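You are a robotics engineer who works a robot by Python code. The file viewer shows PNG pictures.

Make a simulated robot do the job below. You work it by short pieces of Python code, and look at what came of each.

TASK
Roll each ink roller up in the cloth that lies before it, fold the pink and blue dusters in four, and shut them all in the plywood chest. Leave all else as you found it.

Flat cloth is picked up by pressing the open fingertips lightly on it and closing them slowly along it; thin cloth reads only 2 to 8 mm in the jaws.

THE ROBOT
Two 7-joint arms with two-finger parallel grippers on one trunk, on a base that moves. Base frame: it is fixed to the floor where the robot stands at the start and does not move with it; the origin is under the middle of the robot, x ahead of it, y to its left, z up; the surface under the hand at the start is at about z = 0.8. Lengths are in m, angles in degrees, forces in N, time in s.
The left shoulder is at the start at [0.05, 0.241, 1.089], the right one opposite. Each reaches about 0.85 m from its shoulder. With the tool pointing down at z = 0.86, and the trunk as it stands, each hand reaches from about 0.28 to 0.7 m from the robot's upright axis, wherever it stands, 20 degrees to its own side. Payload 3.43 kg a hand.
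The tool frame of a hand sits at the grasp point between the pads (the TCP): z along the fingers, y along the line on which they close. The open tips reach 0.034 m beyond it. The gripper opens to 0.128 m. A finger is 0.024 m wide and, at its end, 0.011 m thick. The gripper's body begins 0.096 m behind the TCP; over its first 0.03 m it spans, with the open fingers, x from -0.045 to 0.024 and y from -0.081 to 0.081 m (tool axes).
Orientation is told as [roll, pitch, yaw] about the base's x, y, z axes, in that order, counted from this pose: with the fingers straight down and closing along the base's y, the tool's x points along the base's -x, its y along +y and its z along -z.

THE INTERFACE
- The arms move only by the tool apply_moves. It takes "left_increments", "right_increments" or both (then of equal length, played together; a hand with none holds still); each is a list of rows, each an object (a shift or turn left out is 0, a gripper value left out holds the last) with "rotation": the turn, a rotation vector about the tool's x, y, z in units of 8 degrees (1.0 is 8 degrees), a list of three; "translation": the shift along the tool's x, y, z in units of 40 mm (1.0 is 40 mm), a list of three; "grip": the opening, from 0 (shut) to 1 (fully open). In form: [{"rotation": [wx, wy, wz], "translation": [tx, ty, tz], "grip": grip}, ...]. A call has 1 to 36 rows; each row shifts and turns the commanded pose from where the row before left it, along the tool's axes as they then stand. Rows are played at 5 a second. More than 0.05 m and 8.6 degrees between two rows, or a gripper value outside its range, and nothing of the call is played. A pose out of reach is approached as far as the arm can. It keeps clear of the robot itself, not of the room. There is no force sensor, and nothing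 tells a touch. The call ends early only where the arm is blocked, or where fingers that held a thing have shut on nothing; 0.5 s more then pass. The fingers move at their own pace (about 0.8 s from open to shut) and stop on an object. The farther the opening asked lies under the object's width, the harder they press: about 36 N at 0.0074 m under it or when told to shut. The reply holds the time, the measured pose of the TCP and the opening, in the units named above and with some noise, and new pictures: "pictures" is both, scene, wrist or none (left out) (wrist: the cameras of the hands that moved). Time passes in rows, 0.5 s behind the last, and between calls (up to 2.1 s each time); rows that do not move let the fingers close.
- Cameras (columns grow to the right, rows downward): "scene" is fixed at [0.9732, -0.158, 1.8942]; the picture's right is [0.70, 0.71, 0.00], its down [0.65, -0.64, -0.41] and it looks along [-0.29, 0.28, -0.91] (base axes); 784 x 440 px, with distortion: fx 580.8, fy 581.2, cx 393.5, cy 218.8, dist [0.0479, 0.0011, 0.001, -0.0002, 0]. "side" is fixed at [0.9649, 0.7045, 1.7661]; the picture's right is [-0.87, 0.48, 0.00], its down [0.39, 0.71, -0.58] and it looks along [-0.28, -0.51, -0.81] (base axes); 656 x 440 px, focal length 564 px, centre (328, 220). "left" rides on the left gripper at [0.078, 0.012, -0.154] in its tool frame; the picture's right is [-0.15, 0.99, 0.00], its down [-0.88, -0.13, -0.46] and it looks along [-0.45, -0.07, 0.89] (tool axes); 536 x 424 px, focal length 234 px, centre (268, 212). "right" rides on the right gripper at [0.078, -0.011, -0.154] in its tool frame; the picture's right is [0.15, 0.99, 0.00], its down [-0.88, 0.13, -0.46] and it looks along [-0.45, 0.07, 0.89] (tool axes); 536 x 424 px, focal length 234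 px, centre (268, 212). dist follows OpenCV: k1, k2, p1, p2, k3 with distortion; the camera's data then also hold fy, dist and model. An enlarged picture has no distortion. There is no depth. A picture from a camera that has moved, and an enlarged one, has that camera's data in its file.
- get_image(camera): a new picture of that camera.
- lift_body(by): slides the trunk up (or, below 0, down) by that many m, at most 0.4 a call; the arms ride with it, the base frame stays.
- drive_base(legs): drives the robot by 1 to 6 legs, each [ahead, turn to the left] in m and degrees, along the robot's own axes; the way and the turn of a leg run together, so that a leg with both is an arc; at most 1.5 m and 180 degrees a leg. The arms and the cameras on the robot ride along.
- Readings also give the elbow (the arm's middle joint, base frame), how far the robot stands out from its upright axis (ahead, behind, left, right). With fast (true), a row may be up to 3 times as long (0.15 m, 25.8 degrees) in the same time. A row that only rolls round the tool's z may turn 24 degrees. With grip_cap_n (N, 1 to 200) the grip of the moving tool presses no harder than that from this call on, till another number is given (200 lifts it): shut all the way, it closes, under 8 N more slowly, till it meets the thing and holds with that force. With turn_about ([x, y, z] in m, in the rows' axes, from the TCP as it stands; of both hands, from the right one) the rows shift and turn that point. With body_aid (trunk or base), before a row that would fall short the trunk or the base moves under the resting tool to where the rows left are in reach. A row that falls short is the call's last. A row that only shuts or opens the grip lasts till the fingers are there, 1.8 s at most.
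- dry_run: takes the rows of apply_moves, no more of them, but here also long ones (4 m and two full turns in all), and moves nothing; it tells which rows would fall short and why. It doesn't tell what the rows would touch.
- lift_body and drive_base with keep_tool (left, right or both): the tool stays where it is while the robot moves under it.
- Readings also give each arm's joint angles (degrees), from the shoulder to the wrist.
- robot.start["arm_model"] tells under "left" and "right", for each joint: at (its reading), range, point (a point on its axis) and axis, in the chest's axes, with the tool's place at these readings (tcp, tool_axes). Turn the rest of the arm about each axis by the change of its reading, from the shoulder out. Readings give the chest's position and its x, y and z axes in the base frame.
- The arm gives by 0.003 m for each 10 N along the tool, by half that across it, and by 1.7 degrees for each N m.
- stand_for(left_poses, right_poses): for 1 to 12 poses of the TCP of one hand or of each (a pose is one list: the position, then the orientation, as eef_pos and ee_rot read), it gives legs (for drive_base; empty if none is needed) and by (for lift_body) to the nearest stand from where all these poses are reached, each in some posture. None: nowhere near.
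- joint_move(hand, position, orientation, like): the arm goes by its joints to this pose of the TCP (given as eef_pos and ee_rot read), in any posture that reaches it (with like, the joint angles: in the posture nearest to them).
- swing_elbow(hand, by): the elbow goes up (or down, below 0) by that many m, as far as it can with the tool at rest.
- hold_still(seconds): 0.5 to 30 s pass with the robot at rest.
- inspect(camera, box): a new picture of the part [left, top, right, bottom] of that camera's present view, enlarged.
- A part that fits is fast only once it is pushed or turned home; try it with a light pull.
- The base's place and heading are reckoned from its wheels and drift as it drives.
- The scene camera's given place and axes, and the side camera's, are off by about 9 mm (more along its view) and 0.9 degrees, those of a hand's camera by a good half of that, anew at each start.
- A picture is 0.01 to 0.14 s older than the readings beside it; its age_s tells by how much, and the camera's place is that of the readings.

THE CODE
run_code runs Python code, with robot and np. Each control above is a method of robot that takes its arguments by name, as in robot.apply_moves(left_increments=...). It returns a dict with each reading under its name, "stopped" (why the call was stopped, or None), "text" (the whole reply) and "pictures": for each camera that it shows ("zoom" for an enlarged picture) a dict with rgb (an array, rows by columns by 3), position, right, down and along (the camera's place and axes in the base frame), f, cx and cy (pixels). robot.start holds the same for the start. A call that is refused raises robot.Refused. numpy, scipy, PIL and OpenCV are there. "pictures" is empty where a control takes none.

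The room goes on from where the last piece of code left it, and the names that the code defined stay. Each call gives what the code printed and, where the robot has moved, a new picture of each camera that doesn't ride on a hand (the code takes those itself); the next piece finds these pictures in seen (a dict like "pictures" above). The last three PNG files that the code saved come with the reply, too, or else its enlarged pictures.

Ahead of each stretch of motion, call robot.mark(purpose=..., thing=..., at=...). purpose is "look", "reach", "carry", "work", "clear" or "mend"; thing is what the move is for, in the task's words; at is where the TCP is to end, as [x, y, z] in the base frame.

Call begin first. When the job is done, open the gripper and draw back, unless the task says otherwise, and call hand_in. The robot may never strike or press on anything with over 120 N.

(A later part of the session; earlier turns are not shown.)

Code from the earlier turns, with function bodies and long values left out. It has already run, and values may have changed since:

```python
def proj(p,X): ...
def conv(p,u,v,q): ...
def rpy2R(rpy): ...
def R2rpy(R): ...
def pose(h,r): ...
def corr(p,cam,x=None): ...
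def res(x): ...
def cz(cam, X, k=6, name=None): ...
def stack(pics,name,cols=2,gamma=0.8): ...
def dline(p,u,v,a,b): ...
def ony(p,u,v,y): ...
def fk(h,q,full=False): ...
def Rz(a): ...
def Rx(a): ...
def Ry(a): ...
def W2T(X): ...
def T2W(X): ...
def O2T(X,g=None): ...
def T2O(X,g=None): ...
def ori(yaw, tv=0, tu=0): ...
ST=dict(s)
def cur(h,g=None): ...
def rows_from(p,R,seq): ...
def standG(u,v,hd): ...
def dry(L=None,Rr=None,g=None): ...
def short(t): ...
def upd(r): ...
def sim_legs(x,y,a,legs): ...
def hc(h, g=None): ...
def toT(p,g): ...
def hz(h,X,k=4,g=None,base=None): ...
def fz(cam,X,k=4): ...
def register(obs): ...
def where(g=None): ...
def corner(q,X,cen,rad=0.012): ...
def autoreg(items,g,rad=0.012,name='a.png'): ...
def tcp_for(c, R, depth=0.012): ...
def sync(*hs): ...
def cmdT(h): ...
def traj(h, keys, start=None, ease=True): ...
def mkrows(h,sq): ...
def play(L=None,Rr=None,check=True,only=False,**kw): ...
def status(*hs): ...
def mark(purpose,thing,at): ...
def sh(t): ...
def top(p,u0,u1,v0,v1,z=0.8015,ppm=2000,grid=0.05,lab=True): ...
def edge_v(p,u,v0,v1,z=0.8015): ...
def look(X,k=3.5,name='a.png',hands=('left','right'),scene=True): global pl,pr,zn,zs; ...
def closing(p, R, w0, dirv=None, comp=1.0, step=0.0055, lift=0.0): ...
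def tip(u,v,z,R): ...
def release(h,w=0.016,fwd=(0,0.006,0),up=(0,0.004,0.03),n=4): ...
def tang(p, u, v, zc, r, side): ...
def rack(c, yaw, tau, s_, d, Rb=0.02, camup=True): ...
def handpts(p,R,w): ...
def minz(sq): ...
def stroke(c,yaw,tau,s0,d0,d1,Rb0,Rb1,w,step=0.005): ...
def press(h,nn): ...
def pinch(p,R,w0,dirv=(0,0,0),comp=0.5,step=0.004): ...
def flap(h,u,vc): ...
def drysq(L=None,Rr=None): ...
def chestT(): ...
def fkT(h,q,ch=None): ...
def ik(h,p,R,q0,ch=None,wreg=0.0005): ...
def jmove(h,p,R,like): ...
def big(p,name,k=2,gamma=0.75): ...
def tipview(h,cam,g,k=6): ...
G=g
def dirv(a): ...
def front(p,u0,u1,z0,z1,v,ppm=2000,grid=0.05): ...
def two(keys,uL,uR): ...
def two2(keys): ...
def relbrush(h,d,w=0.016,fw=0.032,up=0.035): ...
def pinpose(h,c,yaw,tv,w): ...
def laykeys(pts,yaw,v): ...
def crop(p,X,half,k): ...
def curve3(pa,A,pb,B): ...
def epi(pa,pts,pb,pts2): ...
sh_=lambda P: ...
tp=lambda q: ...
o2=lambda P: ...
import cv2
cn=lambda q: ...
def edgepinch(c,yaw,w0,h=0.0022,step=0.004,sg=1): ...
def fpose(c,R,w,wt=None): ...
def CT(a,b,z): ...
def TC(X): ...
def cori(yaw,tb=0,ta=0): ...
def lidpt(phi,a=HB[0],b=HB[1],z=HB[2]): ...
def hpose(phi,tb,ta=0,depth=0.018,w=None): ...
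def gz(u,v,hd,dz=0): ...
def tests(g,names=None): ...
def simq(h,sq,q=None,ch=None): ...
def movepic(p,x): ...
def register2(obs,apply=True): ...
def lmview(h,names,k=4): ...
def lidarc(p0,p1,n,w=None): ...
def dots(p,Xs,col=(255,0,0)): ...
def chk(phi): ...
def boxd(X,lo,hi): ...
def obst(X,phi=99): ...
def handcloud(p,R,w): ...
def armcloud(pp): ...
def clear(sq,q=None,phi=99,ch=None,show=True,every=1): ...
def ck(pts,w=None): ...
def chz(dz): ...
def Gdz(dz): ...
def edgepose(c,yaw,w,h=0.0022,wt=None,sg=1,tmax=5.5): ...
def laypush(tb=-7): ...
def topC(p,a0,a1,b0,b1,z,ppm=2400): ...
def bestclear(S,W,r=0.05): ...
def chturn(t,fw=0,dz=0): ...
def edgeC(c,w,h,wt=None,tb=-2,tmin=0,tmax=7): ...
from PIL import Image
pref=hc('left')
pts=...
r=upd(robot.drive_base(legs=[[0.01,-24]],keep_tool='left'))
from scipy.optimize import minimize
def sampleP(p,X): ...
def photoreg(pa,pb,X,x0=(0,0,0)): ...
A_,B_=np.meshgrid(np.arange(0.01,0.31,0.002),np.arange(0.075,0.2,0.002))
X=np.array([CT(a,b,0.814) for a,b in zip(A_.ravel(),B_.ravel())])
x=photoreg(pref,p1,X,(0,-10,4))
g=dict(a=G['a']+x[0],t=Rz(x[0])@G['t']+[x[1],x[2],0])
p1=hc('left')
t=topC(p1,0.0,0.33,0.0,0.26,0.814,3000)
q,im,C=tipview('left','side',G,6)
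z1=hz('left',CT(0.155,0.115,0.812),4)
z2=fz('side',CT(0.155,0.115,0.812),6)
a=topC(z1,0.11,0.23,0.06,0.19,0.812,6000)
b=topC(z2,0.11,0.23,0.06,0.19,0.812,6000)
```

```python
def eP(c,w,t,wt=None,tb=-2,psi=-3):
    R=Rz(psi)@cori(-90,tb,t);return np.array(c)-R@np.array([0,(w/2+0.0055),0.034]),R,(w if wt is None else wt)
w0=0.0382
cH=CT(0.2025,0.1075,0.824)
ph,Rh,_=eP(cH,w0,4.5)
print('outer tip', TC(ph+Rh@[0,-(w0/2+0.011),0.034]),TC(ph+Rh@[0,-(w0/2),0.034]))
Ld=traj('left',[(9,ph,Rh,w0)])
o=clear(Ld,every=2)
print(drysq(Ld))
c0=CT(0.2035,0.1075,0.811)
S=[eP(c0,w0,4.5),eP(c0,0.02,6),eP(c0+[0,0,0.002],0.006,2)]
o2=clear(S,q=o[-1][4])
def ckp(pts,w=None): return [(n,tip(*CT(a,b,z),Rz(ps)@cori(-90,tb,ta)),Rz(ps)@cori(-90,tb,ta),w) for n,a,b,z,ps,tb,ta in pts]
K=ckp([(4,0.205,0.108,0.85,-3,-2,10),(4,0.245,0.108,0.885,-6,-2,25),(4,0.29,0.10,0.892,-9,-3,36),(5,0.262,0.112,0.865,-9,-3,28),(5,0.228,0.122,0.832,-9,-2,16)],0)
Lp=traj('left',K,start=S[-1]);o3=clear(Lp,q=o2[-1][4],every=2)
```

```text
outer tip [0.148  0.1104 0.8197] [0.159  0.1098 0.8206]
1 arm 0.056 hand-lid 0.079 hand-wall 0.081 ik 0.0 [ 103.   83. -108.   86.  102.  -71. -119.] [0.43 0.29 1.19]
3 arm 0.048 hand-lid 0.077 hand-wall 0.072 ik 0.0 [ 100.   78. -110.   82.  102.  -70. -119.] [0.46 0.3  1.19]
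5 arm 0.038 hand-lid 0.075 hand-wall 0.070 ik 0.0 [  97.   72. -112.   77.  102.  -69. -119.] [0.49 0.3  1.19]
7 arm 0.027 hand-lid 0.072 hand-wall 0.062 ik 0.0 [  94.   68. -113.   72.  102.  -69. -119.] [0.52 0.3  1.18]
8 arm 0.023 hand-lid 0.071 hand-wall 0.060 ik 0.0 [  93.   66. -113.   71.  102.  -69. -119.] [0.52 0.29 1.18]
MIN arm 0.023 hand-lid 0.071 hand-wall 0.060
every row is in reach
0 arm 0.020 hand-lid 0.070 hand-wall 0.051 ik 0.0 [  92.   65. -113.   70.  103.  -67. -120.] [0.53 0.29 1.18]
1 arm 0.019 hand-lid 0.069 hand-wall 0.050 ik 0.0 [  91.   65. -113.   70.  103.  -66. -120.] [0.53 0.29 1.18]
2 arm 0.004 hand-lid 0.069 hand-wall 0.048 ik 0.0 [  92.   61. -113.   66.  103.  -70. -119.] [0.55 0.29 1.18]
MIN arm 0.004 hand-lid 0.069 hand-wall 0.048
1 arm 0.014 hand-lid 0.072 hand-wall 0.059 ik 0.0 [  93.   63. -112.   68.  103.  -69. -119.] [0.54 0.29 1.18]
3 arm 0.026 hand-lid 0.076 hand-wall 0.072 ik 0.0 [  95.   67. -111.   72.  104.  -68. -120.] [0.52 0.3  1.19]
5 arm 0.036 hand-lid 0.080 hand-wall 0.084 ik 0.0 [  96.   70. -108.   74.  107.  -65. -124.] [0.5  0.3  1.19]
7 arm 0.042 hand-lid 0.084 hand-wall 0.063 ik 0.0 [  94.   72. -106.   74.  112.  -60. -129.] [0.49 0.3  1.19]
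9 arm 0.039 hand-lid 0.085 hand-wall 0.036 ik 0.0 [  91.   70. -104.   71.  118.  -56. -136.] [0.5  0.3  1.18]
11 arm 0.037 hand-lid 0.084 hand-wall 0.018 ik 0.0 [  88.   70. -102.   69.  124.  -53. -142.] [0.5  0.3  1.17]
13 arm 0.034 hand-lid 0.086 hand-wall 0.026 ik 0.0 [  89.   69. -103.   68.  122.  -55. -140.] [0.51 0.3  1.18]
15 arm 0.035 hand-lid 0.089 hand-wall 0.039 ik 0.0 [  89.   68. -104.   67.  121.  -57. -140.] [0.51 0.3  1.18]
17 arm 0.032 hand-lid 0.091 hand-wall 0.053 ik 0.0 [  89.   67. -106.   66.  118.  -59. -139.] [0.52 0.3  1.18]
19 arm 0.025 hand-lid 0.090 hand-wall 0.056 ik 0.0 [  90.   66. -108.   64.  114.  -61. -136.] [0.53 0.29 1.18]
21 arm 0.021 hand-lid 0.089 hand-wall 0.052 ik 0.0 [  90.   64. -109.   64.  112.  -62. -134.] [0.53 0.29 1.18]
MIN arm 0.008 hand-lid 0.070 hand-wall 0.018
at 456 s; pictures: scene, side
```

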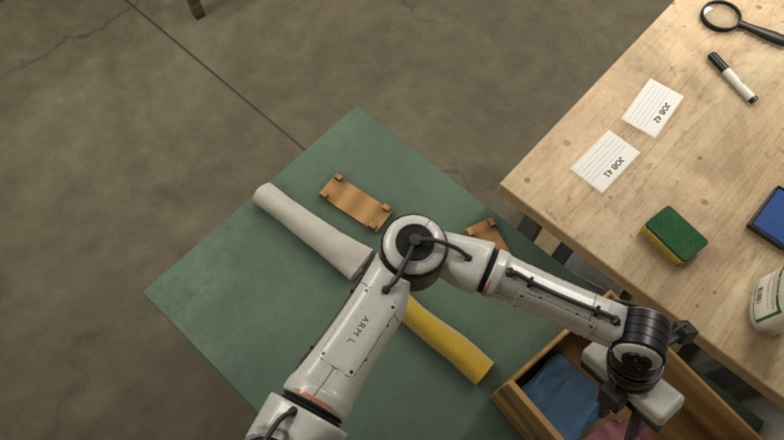

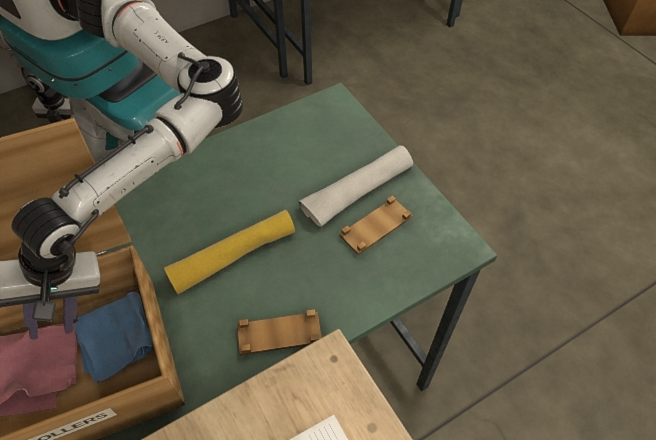

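```python
cH=CT(0.202,0.1075,0.824)
ph,Rh,_=eP(cH,w0,5.5)
Ld=traj('left',[(9,ph,Rh,w0)])
mark('mend','pink duster',eP(CT(0.2035,0.1075,0.811),w0,5.5)[0])
r=play(Ld)
z3=hz('left',CT(0.165,0.115,0.812),3)
p,R=cur('left');w=ST['left_width']
fp=[p+R@[x,sg*(w/2+y),0.034] for sg in(-1,1) for x in(-.012,.012) for y in(0,0.011)]
print([TC(f).round(4) for f in fp])
a=dots(z3,fp+[np.r_[f[:2],0.809] for f in fp[:4]]);b=topC(z3,0.11,0.23,0.06,0.19,0.81,4000)
z4=fz('side',CT(0.165,0.115,0.812),6)
stack([a,b,dots(z4,fp)],'a.png',2,0.7)
```

```text
left [0.8064 0.3855 0.8559] err mm [-0.1  0.8  0.4] deg [-0.1 -0.2 -0.1] w 0.0382 elbow [0.52 0.3  1.18] q [  92   68 -110   72  102  -68 -120]
[array([0.1578, 0.0986, 0.8206]), array([0.1468, 0.0992, 0.8195]), array([0.1592, 0.1225, 0.8198]), array([0.1482, 0.1231, 0.8187]), array([0.1957, 0.0965, 0.8244]), array([0.2067, 0.0959, 0.8255]), array([0.1971, 0.1205, 0.8235]), array([0.208 , 0.1199, 0.8246])]
at 459 s; pictures: scene, side, a.png
```

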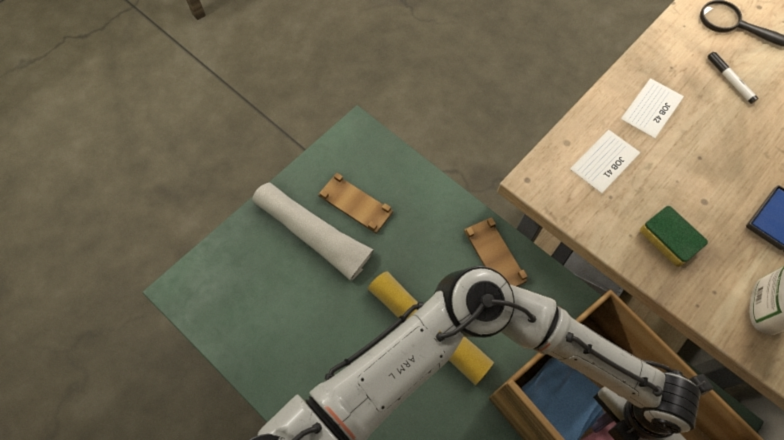

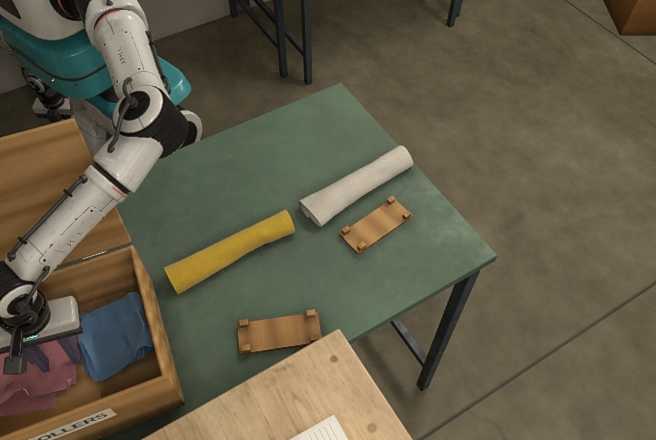

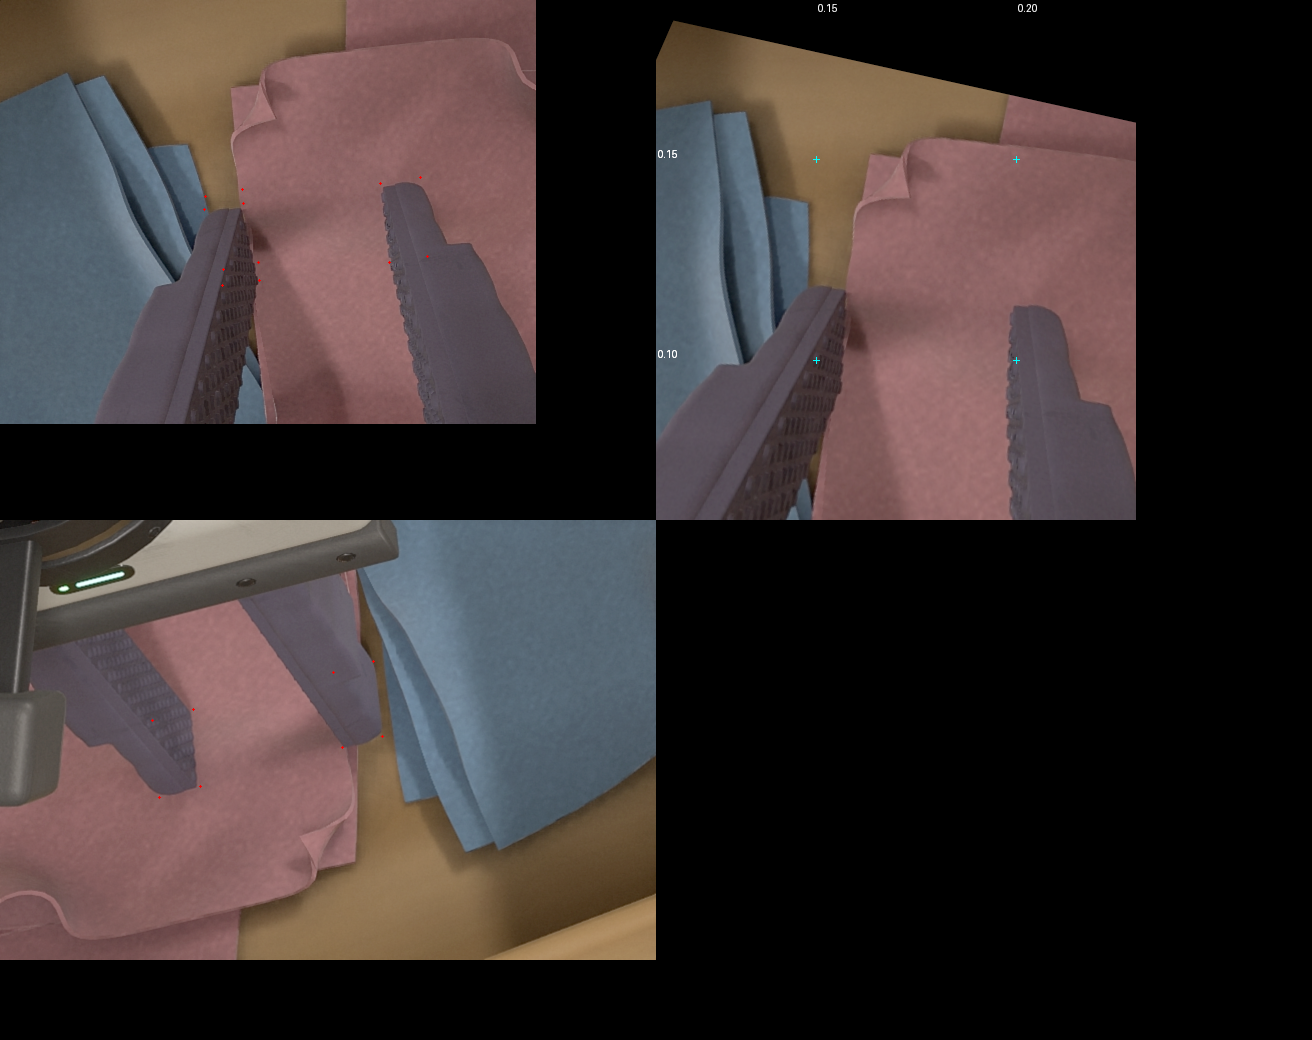

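```python
c0=CT(0.2044,0.1075,0.8119)
Ld=[eP(CT(0.202,0.1075,0.820),w0,5.5),eP(CT(0.2022,0.1075,0.8168),w0,5.5),eP(CT(0.2040,0.1075,0.8142),w0,5.5),eP(c0,w0,5.5)]
r=play(Ld)
z3=hz('left',CT(0.165,0.115,0.812),3)
p,R=cur('left');w=ST['left_width']
fp=[p+R@[x,sg*(w/2+y),0.034] for sg in(-1,1) for x in(-.012,.012) for y in(0,0.011)]
print([TC(f).round(4) for f in fp])
z4=fz('side',CT(0.165,0.115,0.812),6)
stack([dots(z3,fp),dots(z4,fp)],'a.png',2,0.7)
```

```text
left [0.8084 0.3854 0.8464] err mm [-0.5  1.1  3. ] deg [ 0.1 -0.2 -0. ] w 0.0384 elbow [0.52 0.3  1.18] q [  92   66 -113   71  103  -66 -120]
[array([0.1597, 0.0989, 0.8111]), array([0.1488, 0.0995, 0.81  ]), array([0.161 , 0.1228, 0.8103]), array([0.1501, 0.1234, 0.8092]), array([0.1978, 0.0969, 0.8149]), array([0.2088, 0.0963, 0.816 ]), array([0.1992, 0.1208, 0.8141]), array([0.2101, 0.1202, 0.8152])]
at 460 s; pictures: scene, side, a.png
```

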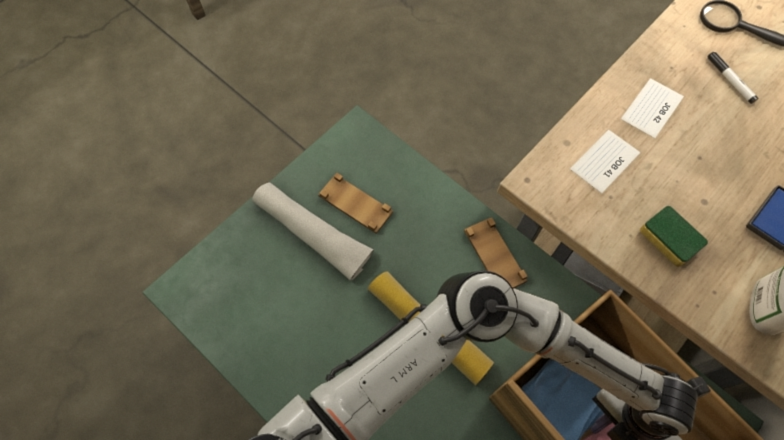

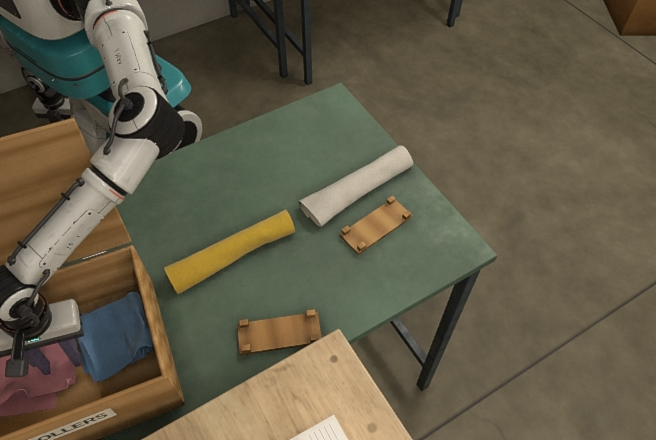

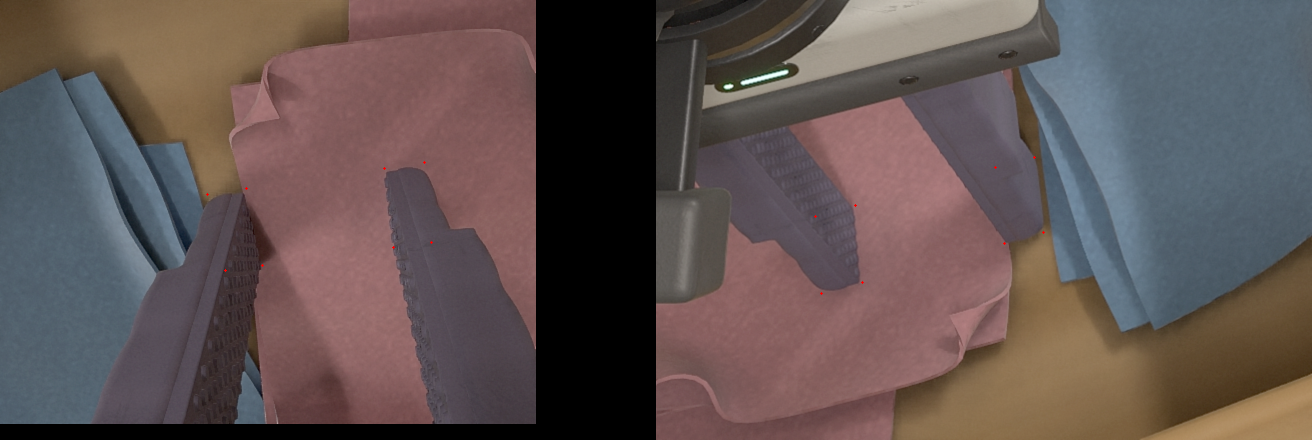

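```python
c1=CT(0.2044,0.1075,0.8112)
def tt(w,h=0.0036): return min(7,np.degrees(np.arctan(h/(w+0.011))))
ws=[0.0382,0.0345,0.031,0.0275,0.024,0.024];lag=[0.0382,0.0382,0.0345,0.031,0.0275,0.024]
Lc=[eP(c1,l,tt(l),wt=w) for w,l in zip(ws,lag)]
o=clear(Lc,every=6)
r=play(Lc)
z3=hz('left',CT(0.18,0.115,0.812),3)
p,R=cur('left');w=ST['left_width']
fp=[p+R@[x,sg*(w/2+y),0.034] for sg in(-1,1) for x in(-.012,.012) for y in(0,0.011)]
print([TC(f).round(4) for f in fp])
z4=fz('side',CT(0.18,0.115,0.812),6)
stack([dots(z3,fp),dots(z4,fp)],'a.png',2,0.7)
```

```text
5 arm 0.019 hand-lid 0.069 hand-wall 0.050 ik 0.0 [  91.   65. -113.   69.  103.  -66. -120.] [0.53 0.29 1.18]
MIN arm 0.018 hand-lid 0.069 hand-wall 0.050
left [0.8153 0.3837 0.8458] err mm [-0.3  0.7  2.6] deg [ 0.3  0.  -0. ] w 0.023 elbow [0.53 0.29 1.18] q [  91   65 -112   70  103  -66 -120]
[array([0.1745, 0.0978, 0.8112]), array([0.1636, 0.0984, 0.8101]), array([0.1759, 0.1218, 0.8105]), array([0.1649, 0.1224, 0.8094]), array([0.1974, 0.0966, 0.8135]), array([0.2083, 0.096 , 0.8146]), array([0.1987, 0.1206, 0.8128]), array([0.2096, 0.12  , 0.8139])]
at 462 s; pictures: scene, side, a.png
```

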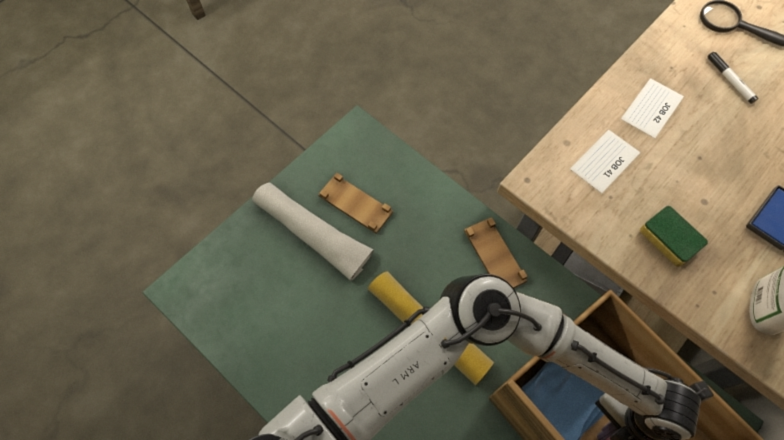

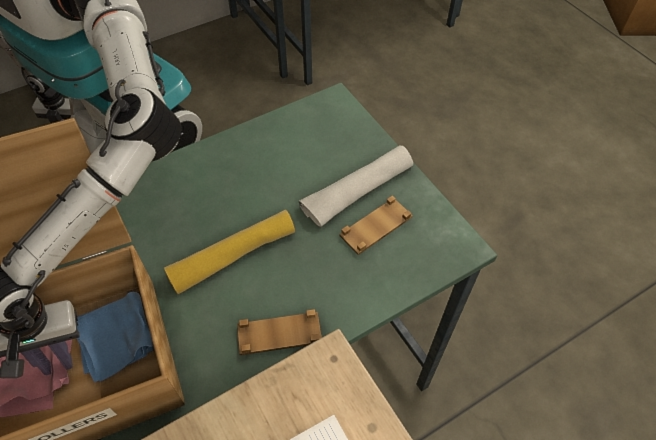

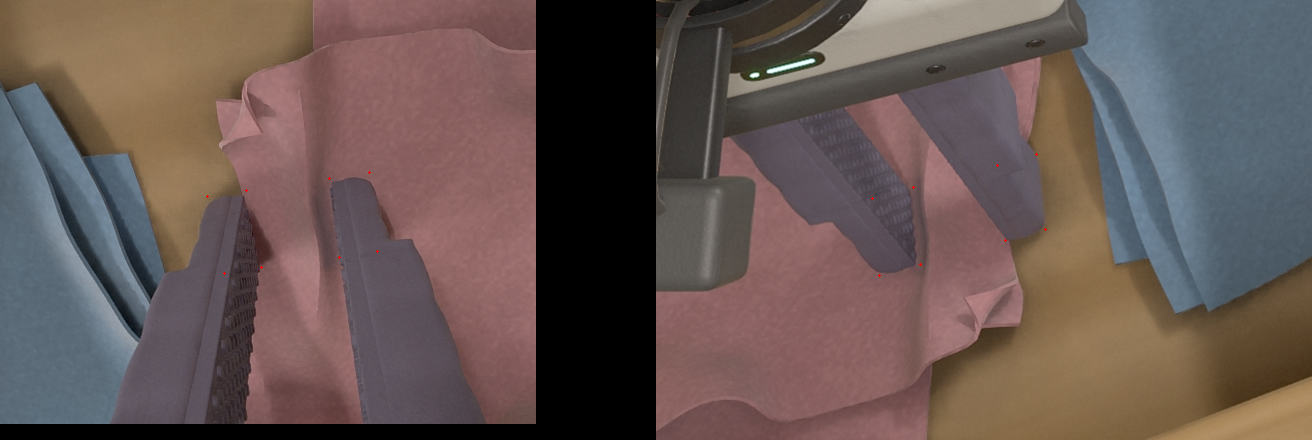

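```python
ws=[0.020,0.016,0.012,0,0,0];lag=[0.023,0.020,0.016,0.012,0.006,0.004];dz=[0.0005,0.0025,0.005,0.0055,0.0055,0.0055]
Lc=[eP(c1+[0,0,d],l,7,wt=w) for w,l,d in zip(ws,lag,dz)]
o=clear(Lc,every=6)
r=play(Lc)
z3=hz('left',CT(0.19,0.115,0.812),2)
z4=fz('side',CT(0.2,0.115,0.812),5)
stack([z3,z4],'a.png',2,0.7)
```

```text
5 arm 0.017 hand-lid 0.070 hand-wall 0.055 ik 0.0 [  91.   65. -112.   69.  104.  -66. -120.] [0.53 0.29 1.18]
MIN arm 0.017 hand-lid 0.070 hand-wall 0.050
left [0.8241 0.3826 0.8499] err mm [-0.6  1.3  0.4] deg [-0.  -0.1  0. ] w 0.0022 elbow [0.53 0.29 1.18] q [  91   65 -111   69  104  -66 -120]
at 464 s; pictures: scene, side, a.png
```

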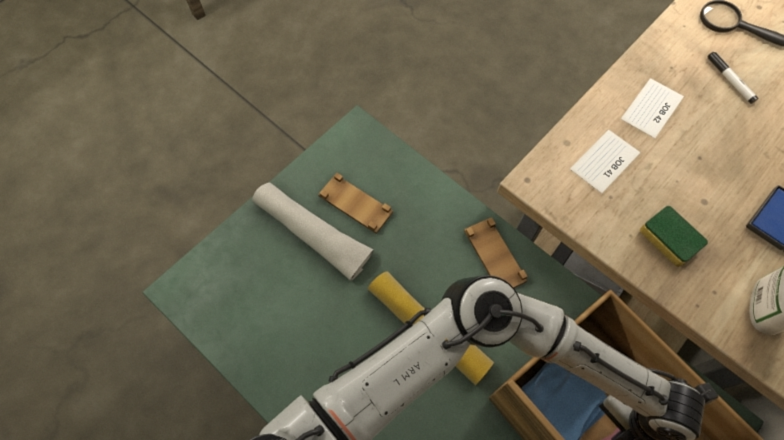

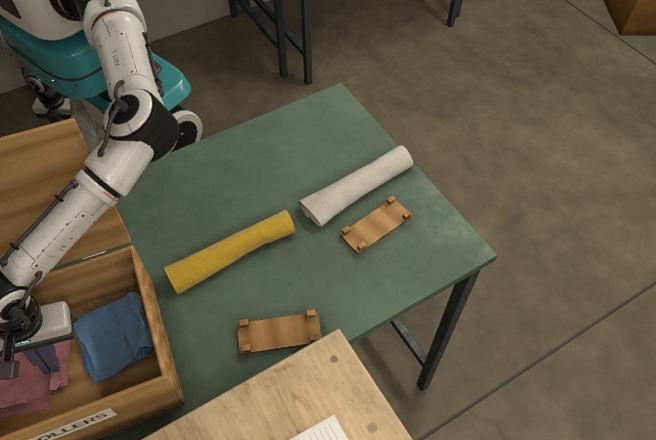

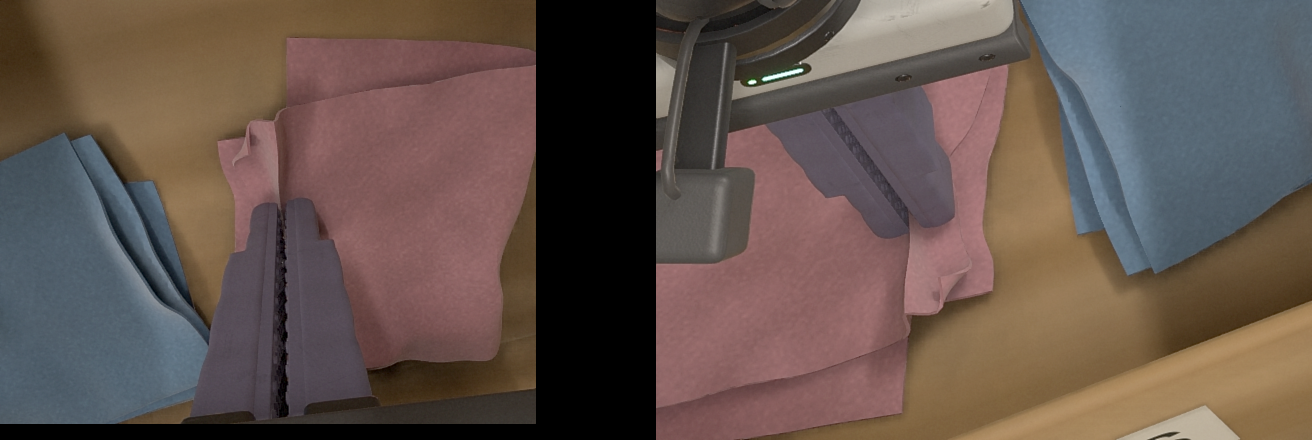

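```python
pa=hz('left',CT(0.22,0.11,0.812),1.5);z4=fz('side',CT(0.22,0.11,0.812),4)
a=topC(pa,0.12,0.33,0.0,0.21,0.811,3600);b=topC(z4,0.12,0.33,0.0,0.21,0.811,3600)
stack([a,b],'a.png',2,0.7)
z5=hz('left',CT(0.19,0.14,0.815),6);z6=fz('side',CT(0.19,0.14,0.815),10)
stack([z5,z6],'b.png',2,0.7)
```

```text
at 464 s; pictures: a.png, b.png
```

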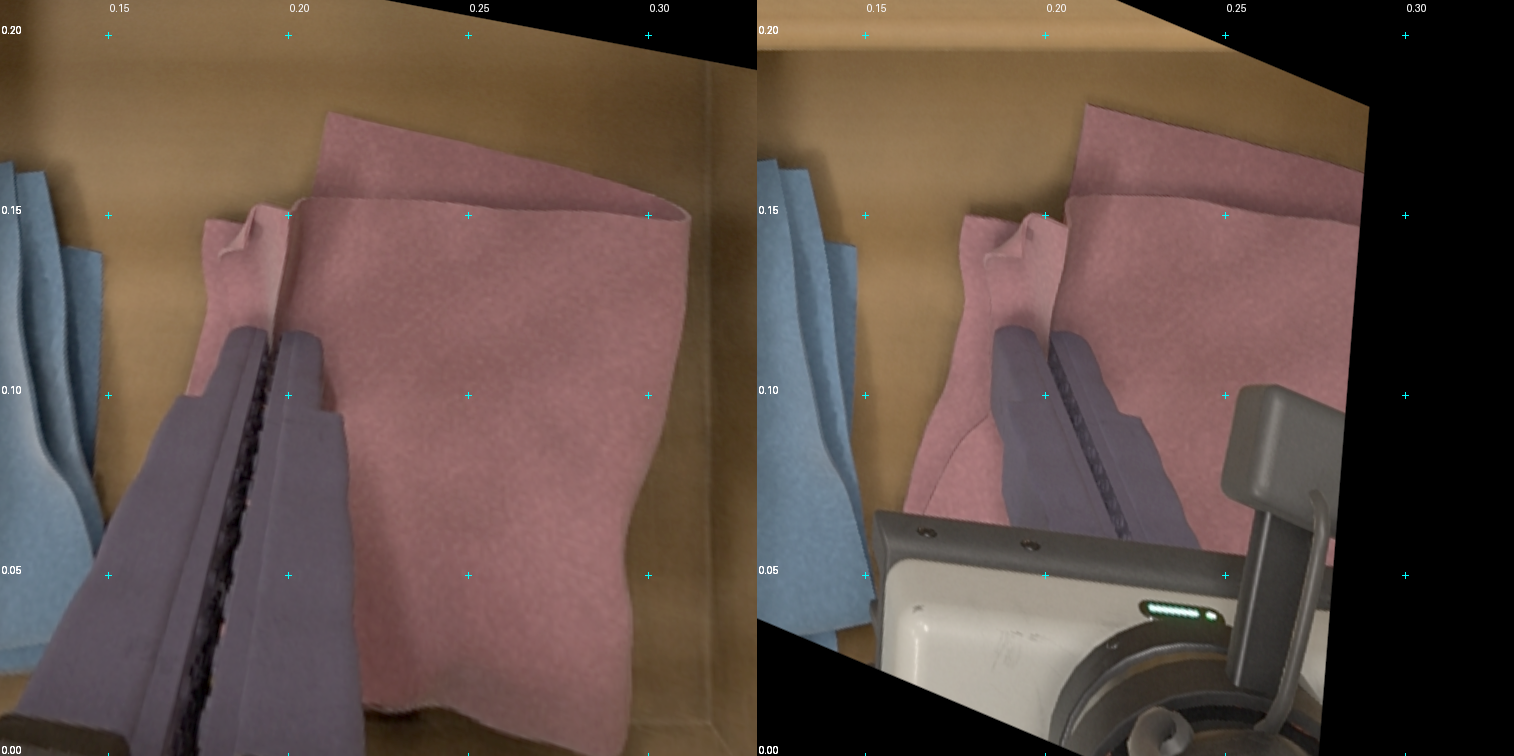

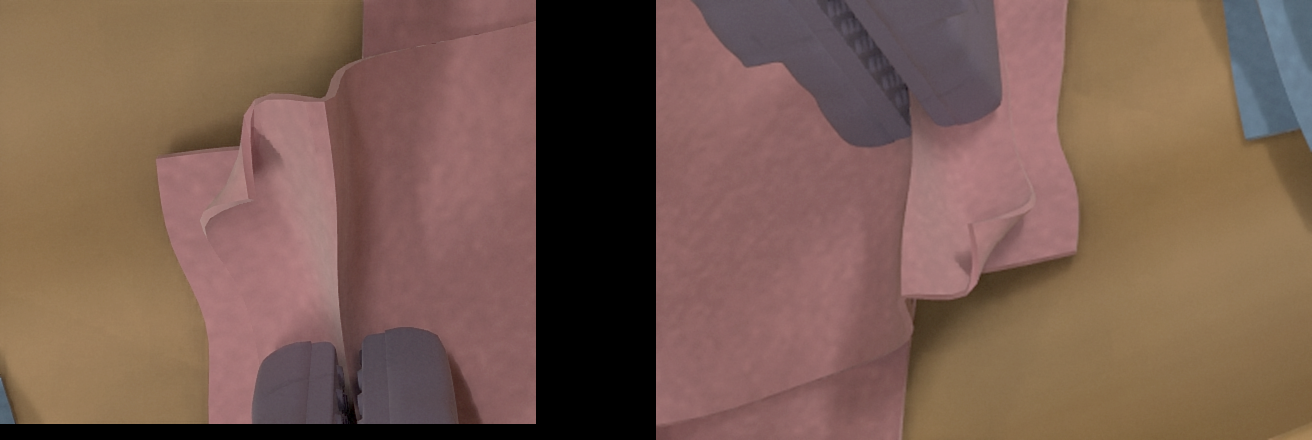

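```python
q0=np.array(ST['left_joint angles'],float)
for a,b,t,tb,dz,fw,tn in [(0.2044,0.1075,7,-2,0,0,0),(0.218,0.1075,3.5,-2,0,0,0),(0.212,0.1075,3.5,-2,0,0,0),(0.212,0.1075,3.5,-5,0,0,0),(0.212,0.1075,3.5,1,0,0,0),(0.212,0.1075,3.5,-2,0.04,0,0),(0.212,0.1075,3.5,-2,-0.05,0,0),(0.212,0.1075,3.5,-2,-0.1,0,0),(0.212,0.1075,3.5,-2,0,-0.03,0),(0.212,0.1075,3.5,-2,0,0,-8),(0.212,0.1075,3.5,-2,0,0,6)]:
    o=clear([eP(CT(a,b,0.812),0.008,t,tb=tb)],ch=chturn(tn,fw,dz),show=False)[0]
    print(a,b,t,tb,dz,fw,tn,'arm %.3f'%o[0],o[4].round(),o[5].round(3))
pp=fkT('left',q0)[2];X=armcloud(pp);la,wa=obst(X,99.8);i=la.argmin();print([np.round(x,3) for x in pp]);print(i,X[i].round(3),la[i],lidpt(99.8,0,0.2585,0.9325).round(3))
Lc_=lidpt(99.8,0,0.2585,0.9325)
stack([dots(fz('side',Lc_,3),[Lc_,X[i]]),dots(fz('scene',X[i],3),[Lc_,X[i]])],'a.png',2)
```

```text
0.2044 0.1075 7 -2 0 0 0 arm 0.018 [  91.   65. -111.   69.  103.  -65. -120.] [0.53  0.294 1.176]
0.218 0.1075 3.5 -2 0 0 0 arm -0.000 [  90.   59. -112.   64.  104.  -69. -119.] [0.559 0.288 1.176]
0.212 0.1075 3.5 -2 0 0 0 arm 0.004 [  91.   61. -112.   65.  103.  -69. -119.] [0.553 0.289 1.177]
0.212 0.1075 3.5 -5 0 0 0 arm -0.000 [  89.   59. -111.   60.  107.  -71. -124.] [0.562 0.287 1.173]
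0.212 0.1075 3.5 1 0 0 0 arm 0.006 [  92.   62. -113.   70.   99.  -67. -115.] [0.546 0.291 1.18 ]
0.212 0.1075 3.5 -2 0.04 0 0 arm -0.000 [  85.   58. -112.   62.  105.  -64. -121.] [0.565 0.286 1.2  ]
0.212 0.1075 3.5 -2 -0.05 0 0 arm 0.006 [  97.   62. -111.   68.  102.  -75. -118.] [0.543 0.291 1.144]
0.212 0.1075 3.5 -2 -0.1 0 0 arm 0.004 [ 102.   63. -110.   69.  102.  -82. -117.] [0.537 0.291 1.109]
0.212 0.1075 3.5 -2 0 -0.03 0 arm -0.015 [  88.   54. -111.   54.  106.  -70. -124.] [0.56  0.269 1.17 ]
0.212 0.1075 3.5 -2 0 0 -8 arm 0.011 [  92.   75. -113.   73.  100.  -68. -117.] [0.551 0.298 1.178]
0.212 0.1075 3.5 -2 0 0 6 arm -0.008 [  89.   49. -111.   57.  105.  -70. -122.] [0.557 0.276 1.171]
[array([ 0.506, -0.074,  1.182]), array([ 0.484, -0.013,  1.182]), array([0.493, 0.079, 1.183]), array([0.53 , 0.294, 1.178]), array([0.612, 0.339, 1.149]), array([0.797, 0.396, 1.084]), array([0.804, 0.393, 1.029])]
18 [0.58  0.321 1.161] 0.07055118732419469 [0.612 0.253 1.192]
at 464 s; pictures: a.png
```

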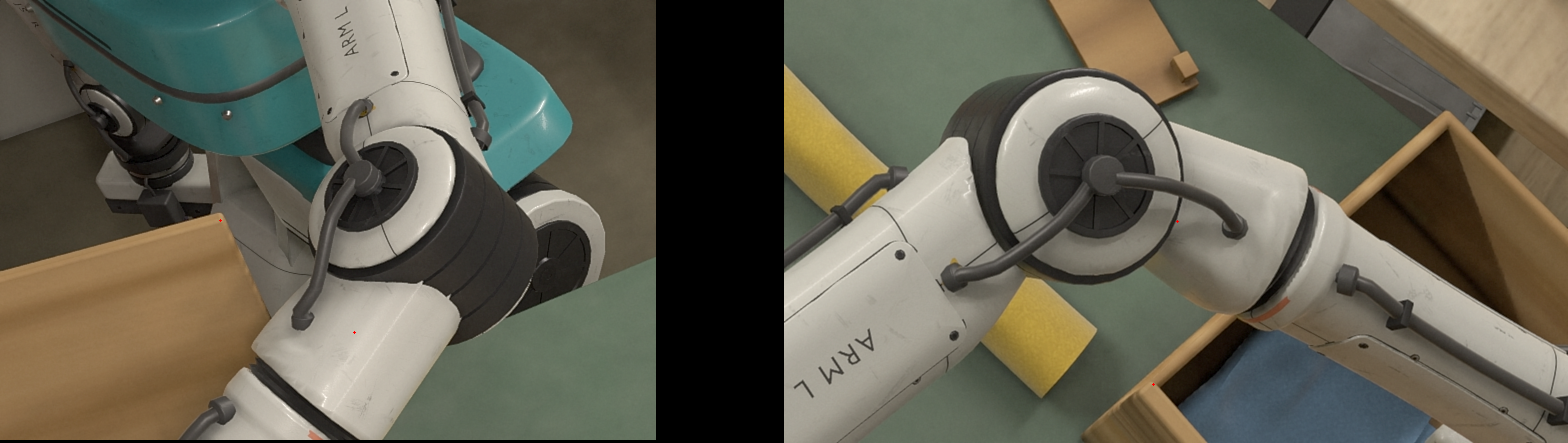

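```python
cH=CT(0.214,0.1075,0.828)
ph,Rh,_=eP(cH,0.042,5,tb=-1,psi=-6)
p,R=cmdT('left')
Lo=[(p+[0,0,0.002],R,0.014),(p+[0,0,0.004],R,0.028)]
Lo+=traj('left',[(3,ph,Rh,0.042)],start=Lo[-1])
o=clear(Lo,every=5)
mark('mend','pink duster',ph)
r=play(Lo)
pa=hz('left',CT(0.21,0.11,0.812),1.5);z4=fz('side',CT(0.2,0.11,0.812),4)
a=topC(pa,0.12,0.33,0.0,0.21,0.811,3600);b=topC(z4,0.12,0.33,0.0,0.21,0.811,3600)
stack([a,b],'a.png',2,0.7)
z5=hz('left',CT(0.19,0.125,0.815),4);z6=fz('side',CT(0.19,0.125,0.815),8)
stack([z5,z6],'b.png',2,0.7)
```

```text
4 arm 0.019 hand-lid 0.071 hand-wall 0.060 ik 0.0 [  93.   65. -112.   71.  101.  -69. -121.] [0.53 0.29 1.18]
MIN arm 0.018 hand-lid 0.070 hand-wall 0.056
left [0.817  0.3852 0.8605] err mm [-0.   1.   0.9] deg [-0.2 -0.1  0.1] w 0.0422 elbow [0.53 0.29 1.18] q [  93   65 -111   70  102  -69 -122]
at 465 s; pictures: scene, side, a.png, b.png
```

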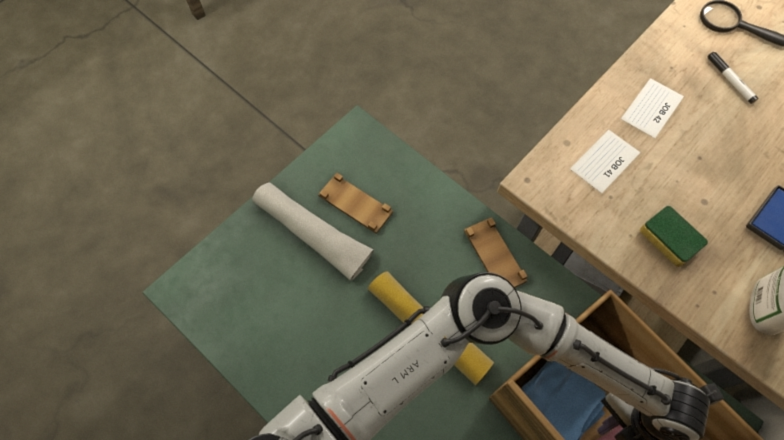

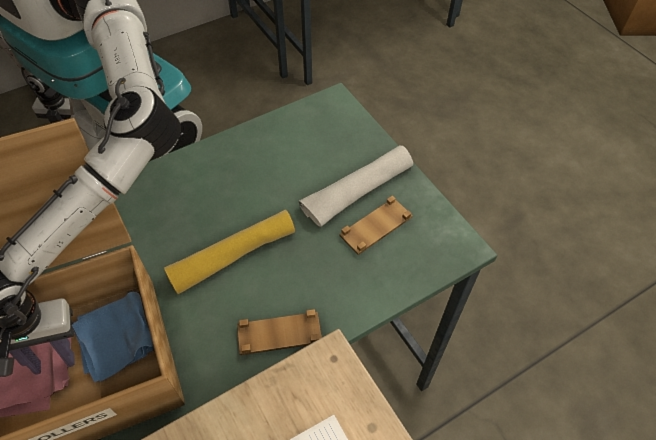

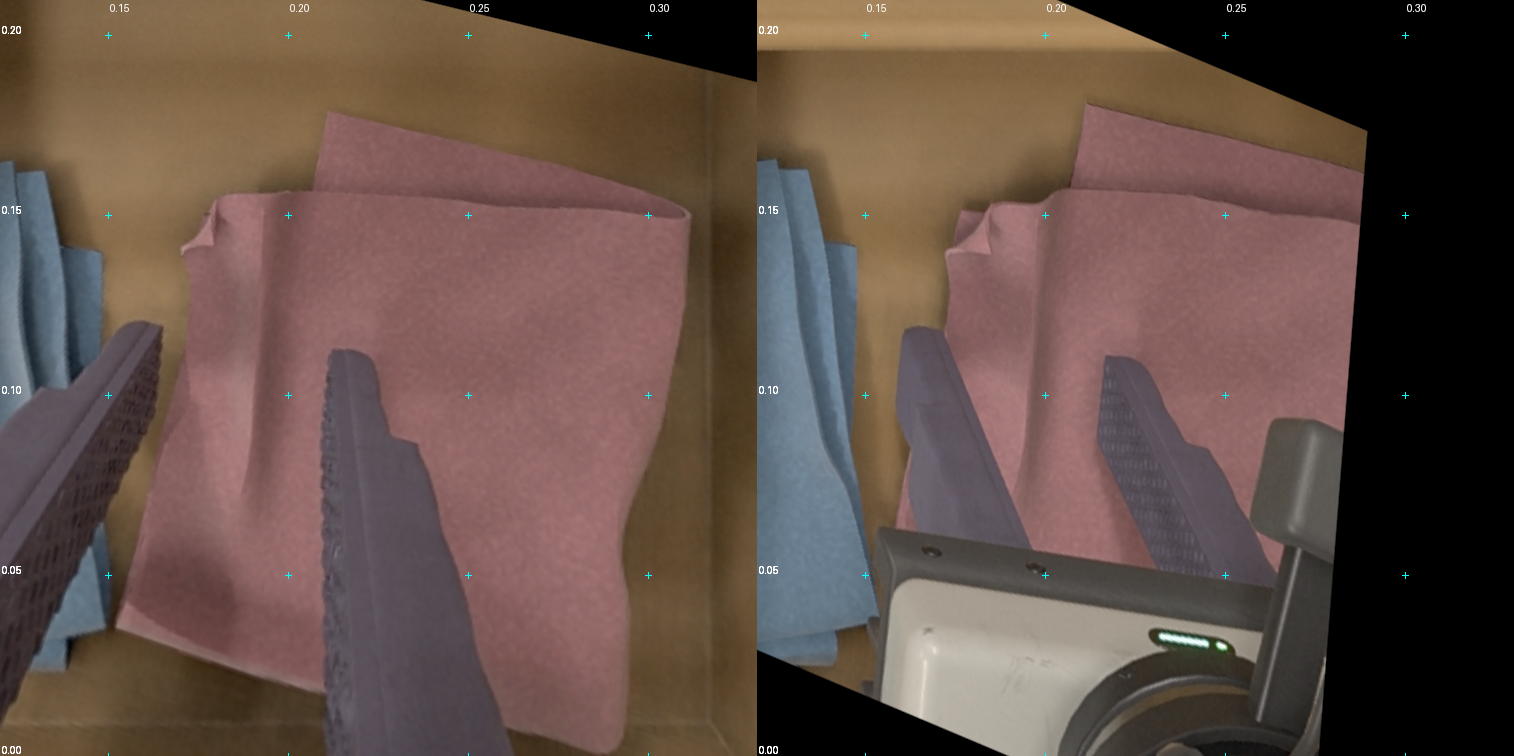

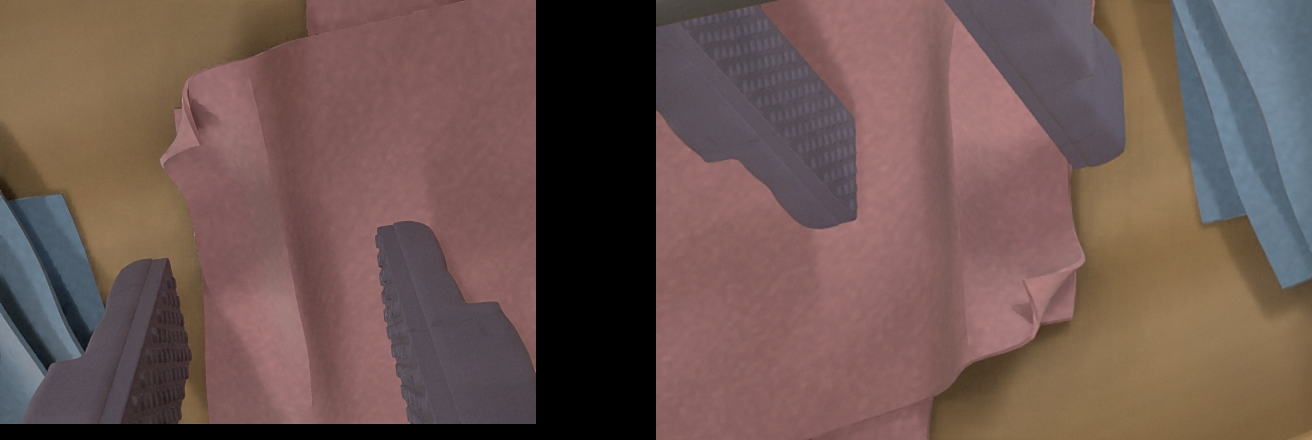

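```python
w0=0.042;PS=-8;TB=-0.5
c2=CT(0.2135,0.1045,0.8106)
Ld=traj('left',[(3,*eP(c2+[0,0,0.005],w0,3.4,tb=TB,psi=PS)[:2],w0),(2,*eP(c2,w0,3.4,tb=TB,psi=PS)[:2],w0)])
o=clear(Ld,every=5)
mark('mend','pink duster',Ld[-1][0])
r=play(Ld)
def tips():
    P_=[];
    for i in range(4):
        upd(robot.get_image(camera='left'));p,R=cur('left');w=ST['left_width']
        P_.append([p+R@[x,sg*(w/2+y),0.034] for sg in(-1,1) for x in(-.012,.012) for y in(0,0.011)])
    fp=np.mean(P_,0);print('outer near-in,near-out,far-in,far-out / inner same');print(np.array([TC(f) for f in fp]).round(4).T);return fp
fp=tips();status('left')
z5=hz('left',CT(0.19,0.115,0.815),5);z6=fz('side',CT(0.19,0.115,0.815),9)
stack([dots(z5,fp),dots(z6,fp)],'b.png',2,0.7)
```

```text
4 arm 0.013 hand-lid 0.065 hand-wall 0.052 ik 0.0 [  91.   64. -112.   70.  101.  -68. -122.] [0.54 0.29 1.18]
MIN arm 0.013 hand-lid 0.065 hand-wall 0.052
left [0.8169 0.3822 0.8449] err mm [-0.3  0.5  1.9] deg [0.1 0.1 0.1] w 0.0422 elbow [0.54 0.29 1.18] q [  91   64 -112   70  100  -68 -122]
outer near-in,near-out,far-in,far-out / inner same
[[0.1644 0.1535 0.1677 0.1568 0.2061 0.217  0.2094 0.2203]
 [0.0997 0.1012 0.1234 0.125  0.0939 0.0924 0.1177 0.1162]
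 [0.8098 0.8092 0.8097 0.809  0.8123 0.8129 0.8121 0.8127]]
left [0.8169 0.3822 0.8449] err mm [-0.3  0.5  1.9] deg [0.1 0.1 0.1] w 0.0422 elbow [0.54 0.29 1.18] q [  91   64 -112   70  100  -68 -122]
at 466 s; pictures: scene, side, b.png
```

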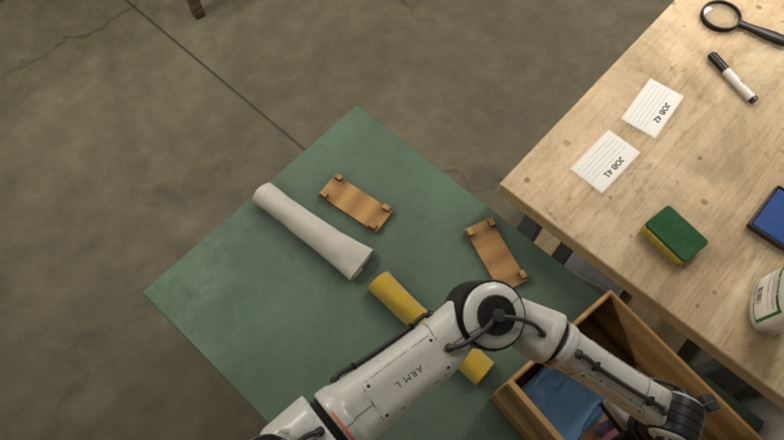

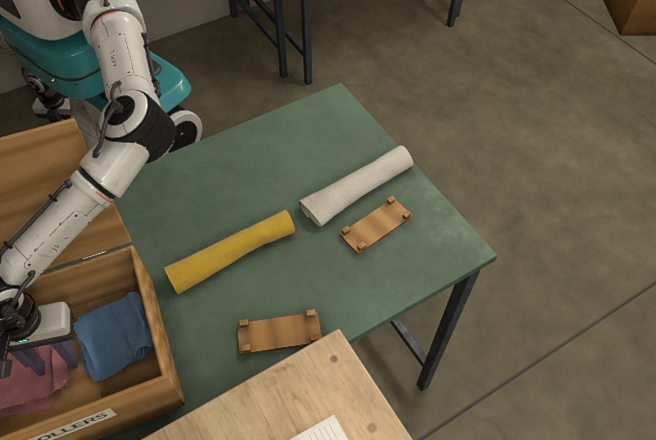

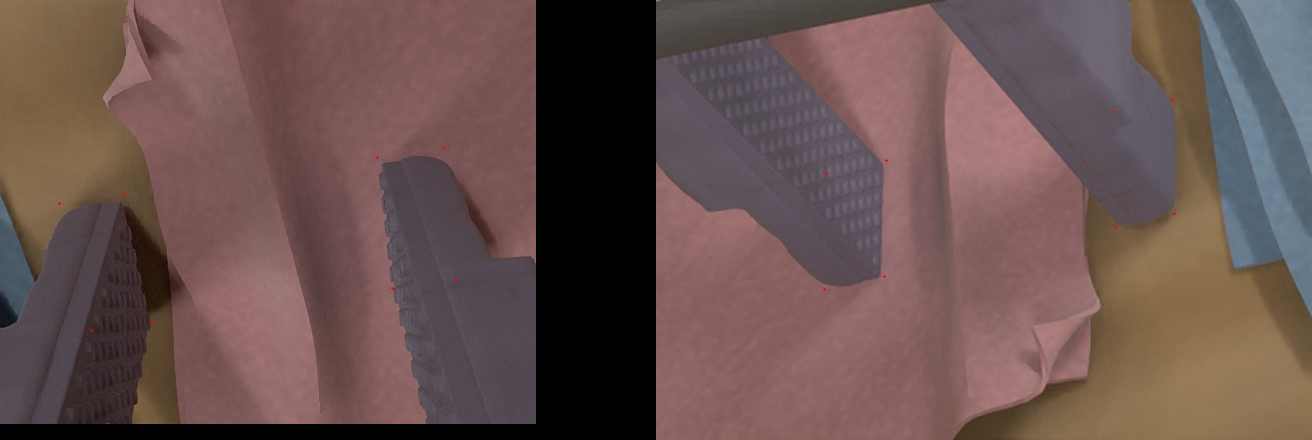

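```python
c3=CT(0.2135,0.1045,0.8096)
ws=[0.042,0.038,0.034,0.030,0.026,0.022,0.018,0.018];lag=[0.042,0.042,0.038,0.034,0.030,0.026,0.022,0.018];ts=[3.2,3.2,3.45,3.75,4.1,4.5,4.9,4.6]
Lc=[eP(c3,l,t,wt=w,tb=TB,psi=PS) for w,l,t in zip(ws,lag,ts)]
o=clear(Lc,every=8)
r=play(Lc)
fp=tips()
z5=hz('left',CT(0.2,0.115,0.815),4);z6=fz('side',CT(0.2,0.115,0.815),8)
stack([dots(z5,fp),dots(z6,fp)],'b.png',2,0.7)
```

```text
7 arm 0.009 hand-lid 0.063 hand-wall 0.048 ik 0.0 [  90.   63. -111.   69.  101.  -67. -123.] [0.54 0.29 1.18]
MIN arm 0.009 hand-lid 0.063 hand-wall 0.048
left [0.8268 0.3801 0.8451] err mm [-1.2  1.4  2.8] deg [0.  0.1 0. ] w 0.0173 elbow [0.54 0.29 1.18] q [  91   63 -113   68  102  -67 -123]
outer near-in,near-out,far-in,far-out / inner same
[[0.1875 0.1766 0.1908 0.18   0.2046 0.2154 0.2079 0.2188]
 [0.0971 0.0986 0.1208 0.1224 0.0947 0.0932 0.1185 0.1169]
 [0.8106 0.8098 0.8104 0.8096 0.812  0.8129 0.8118 0.8126]]
at 473 s; pictures: scene, side, b.png
```

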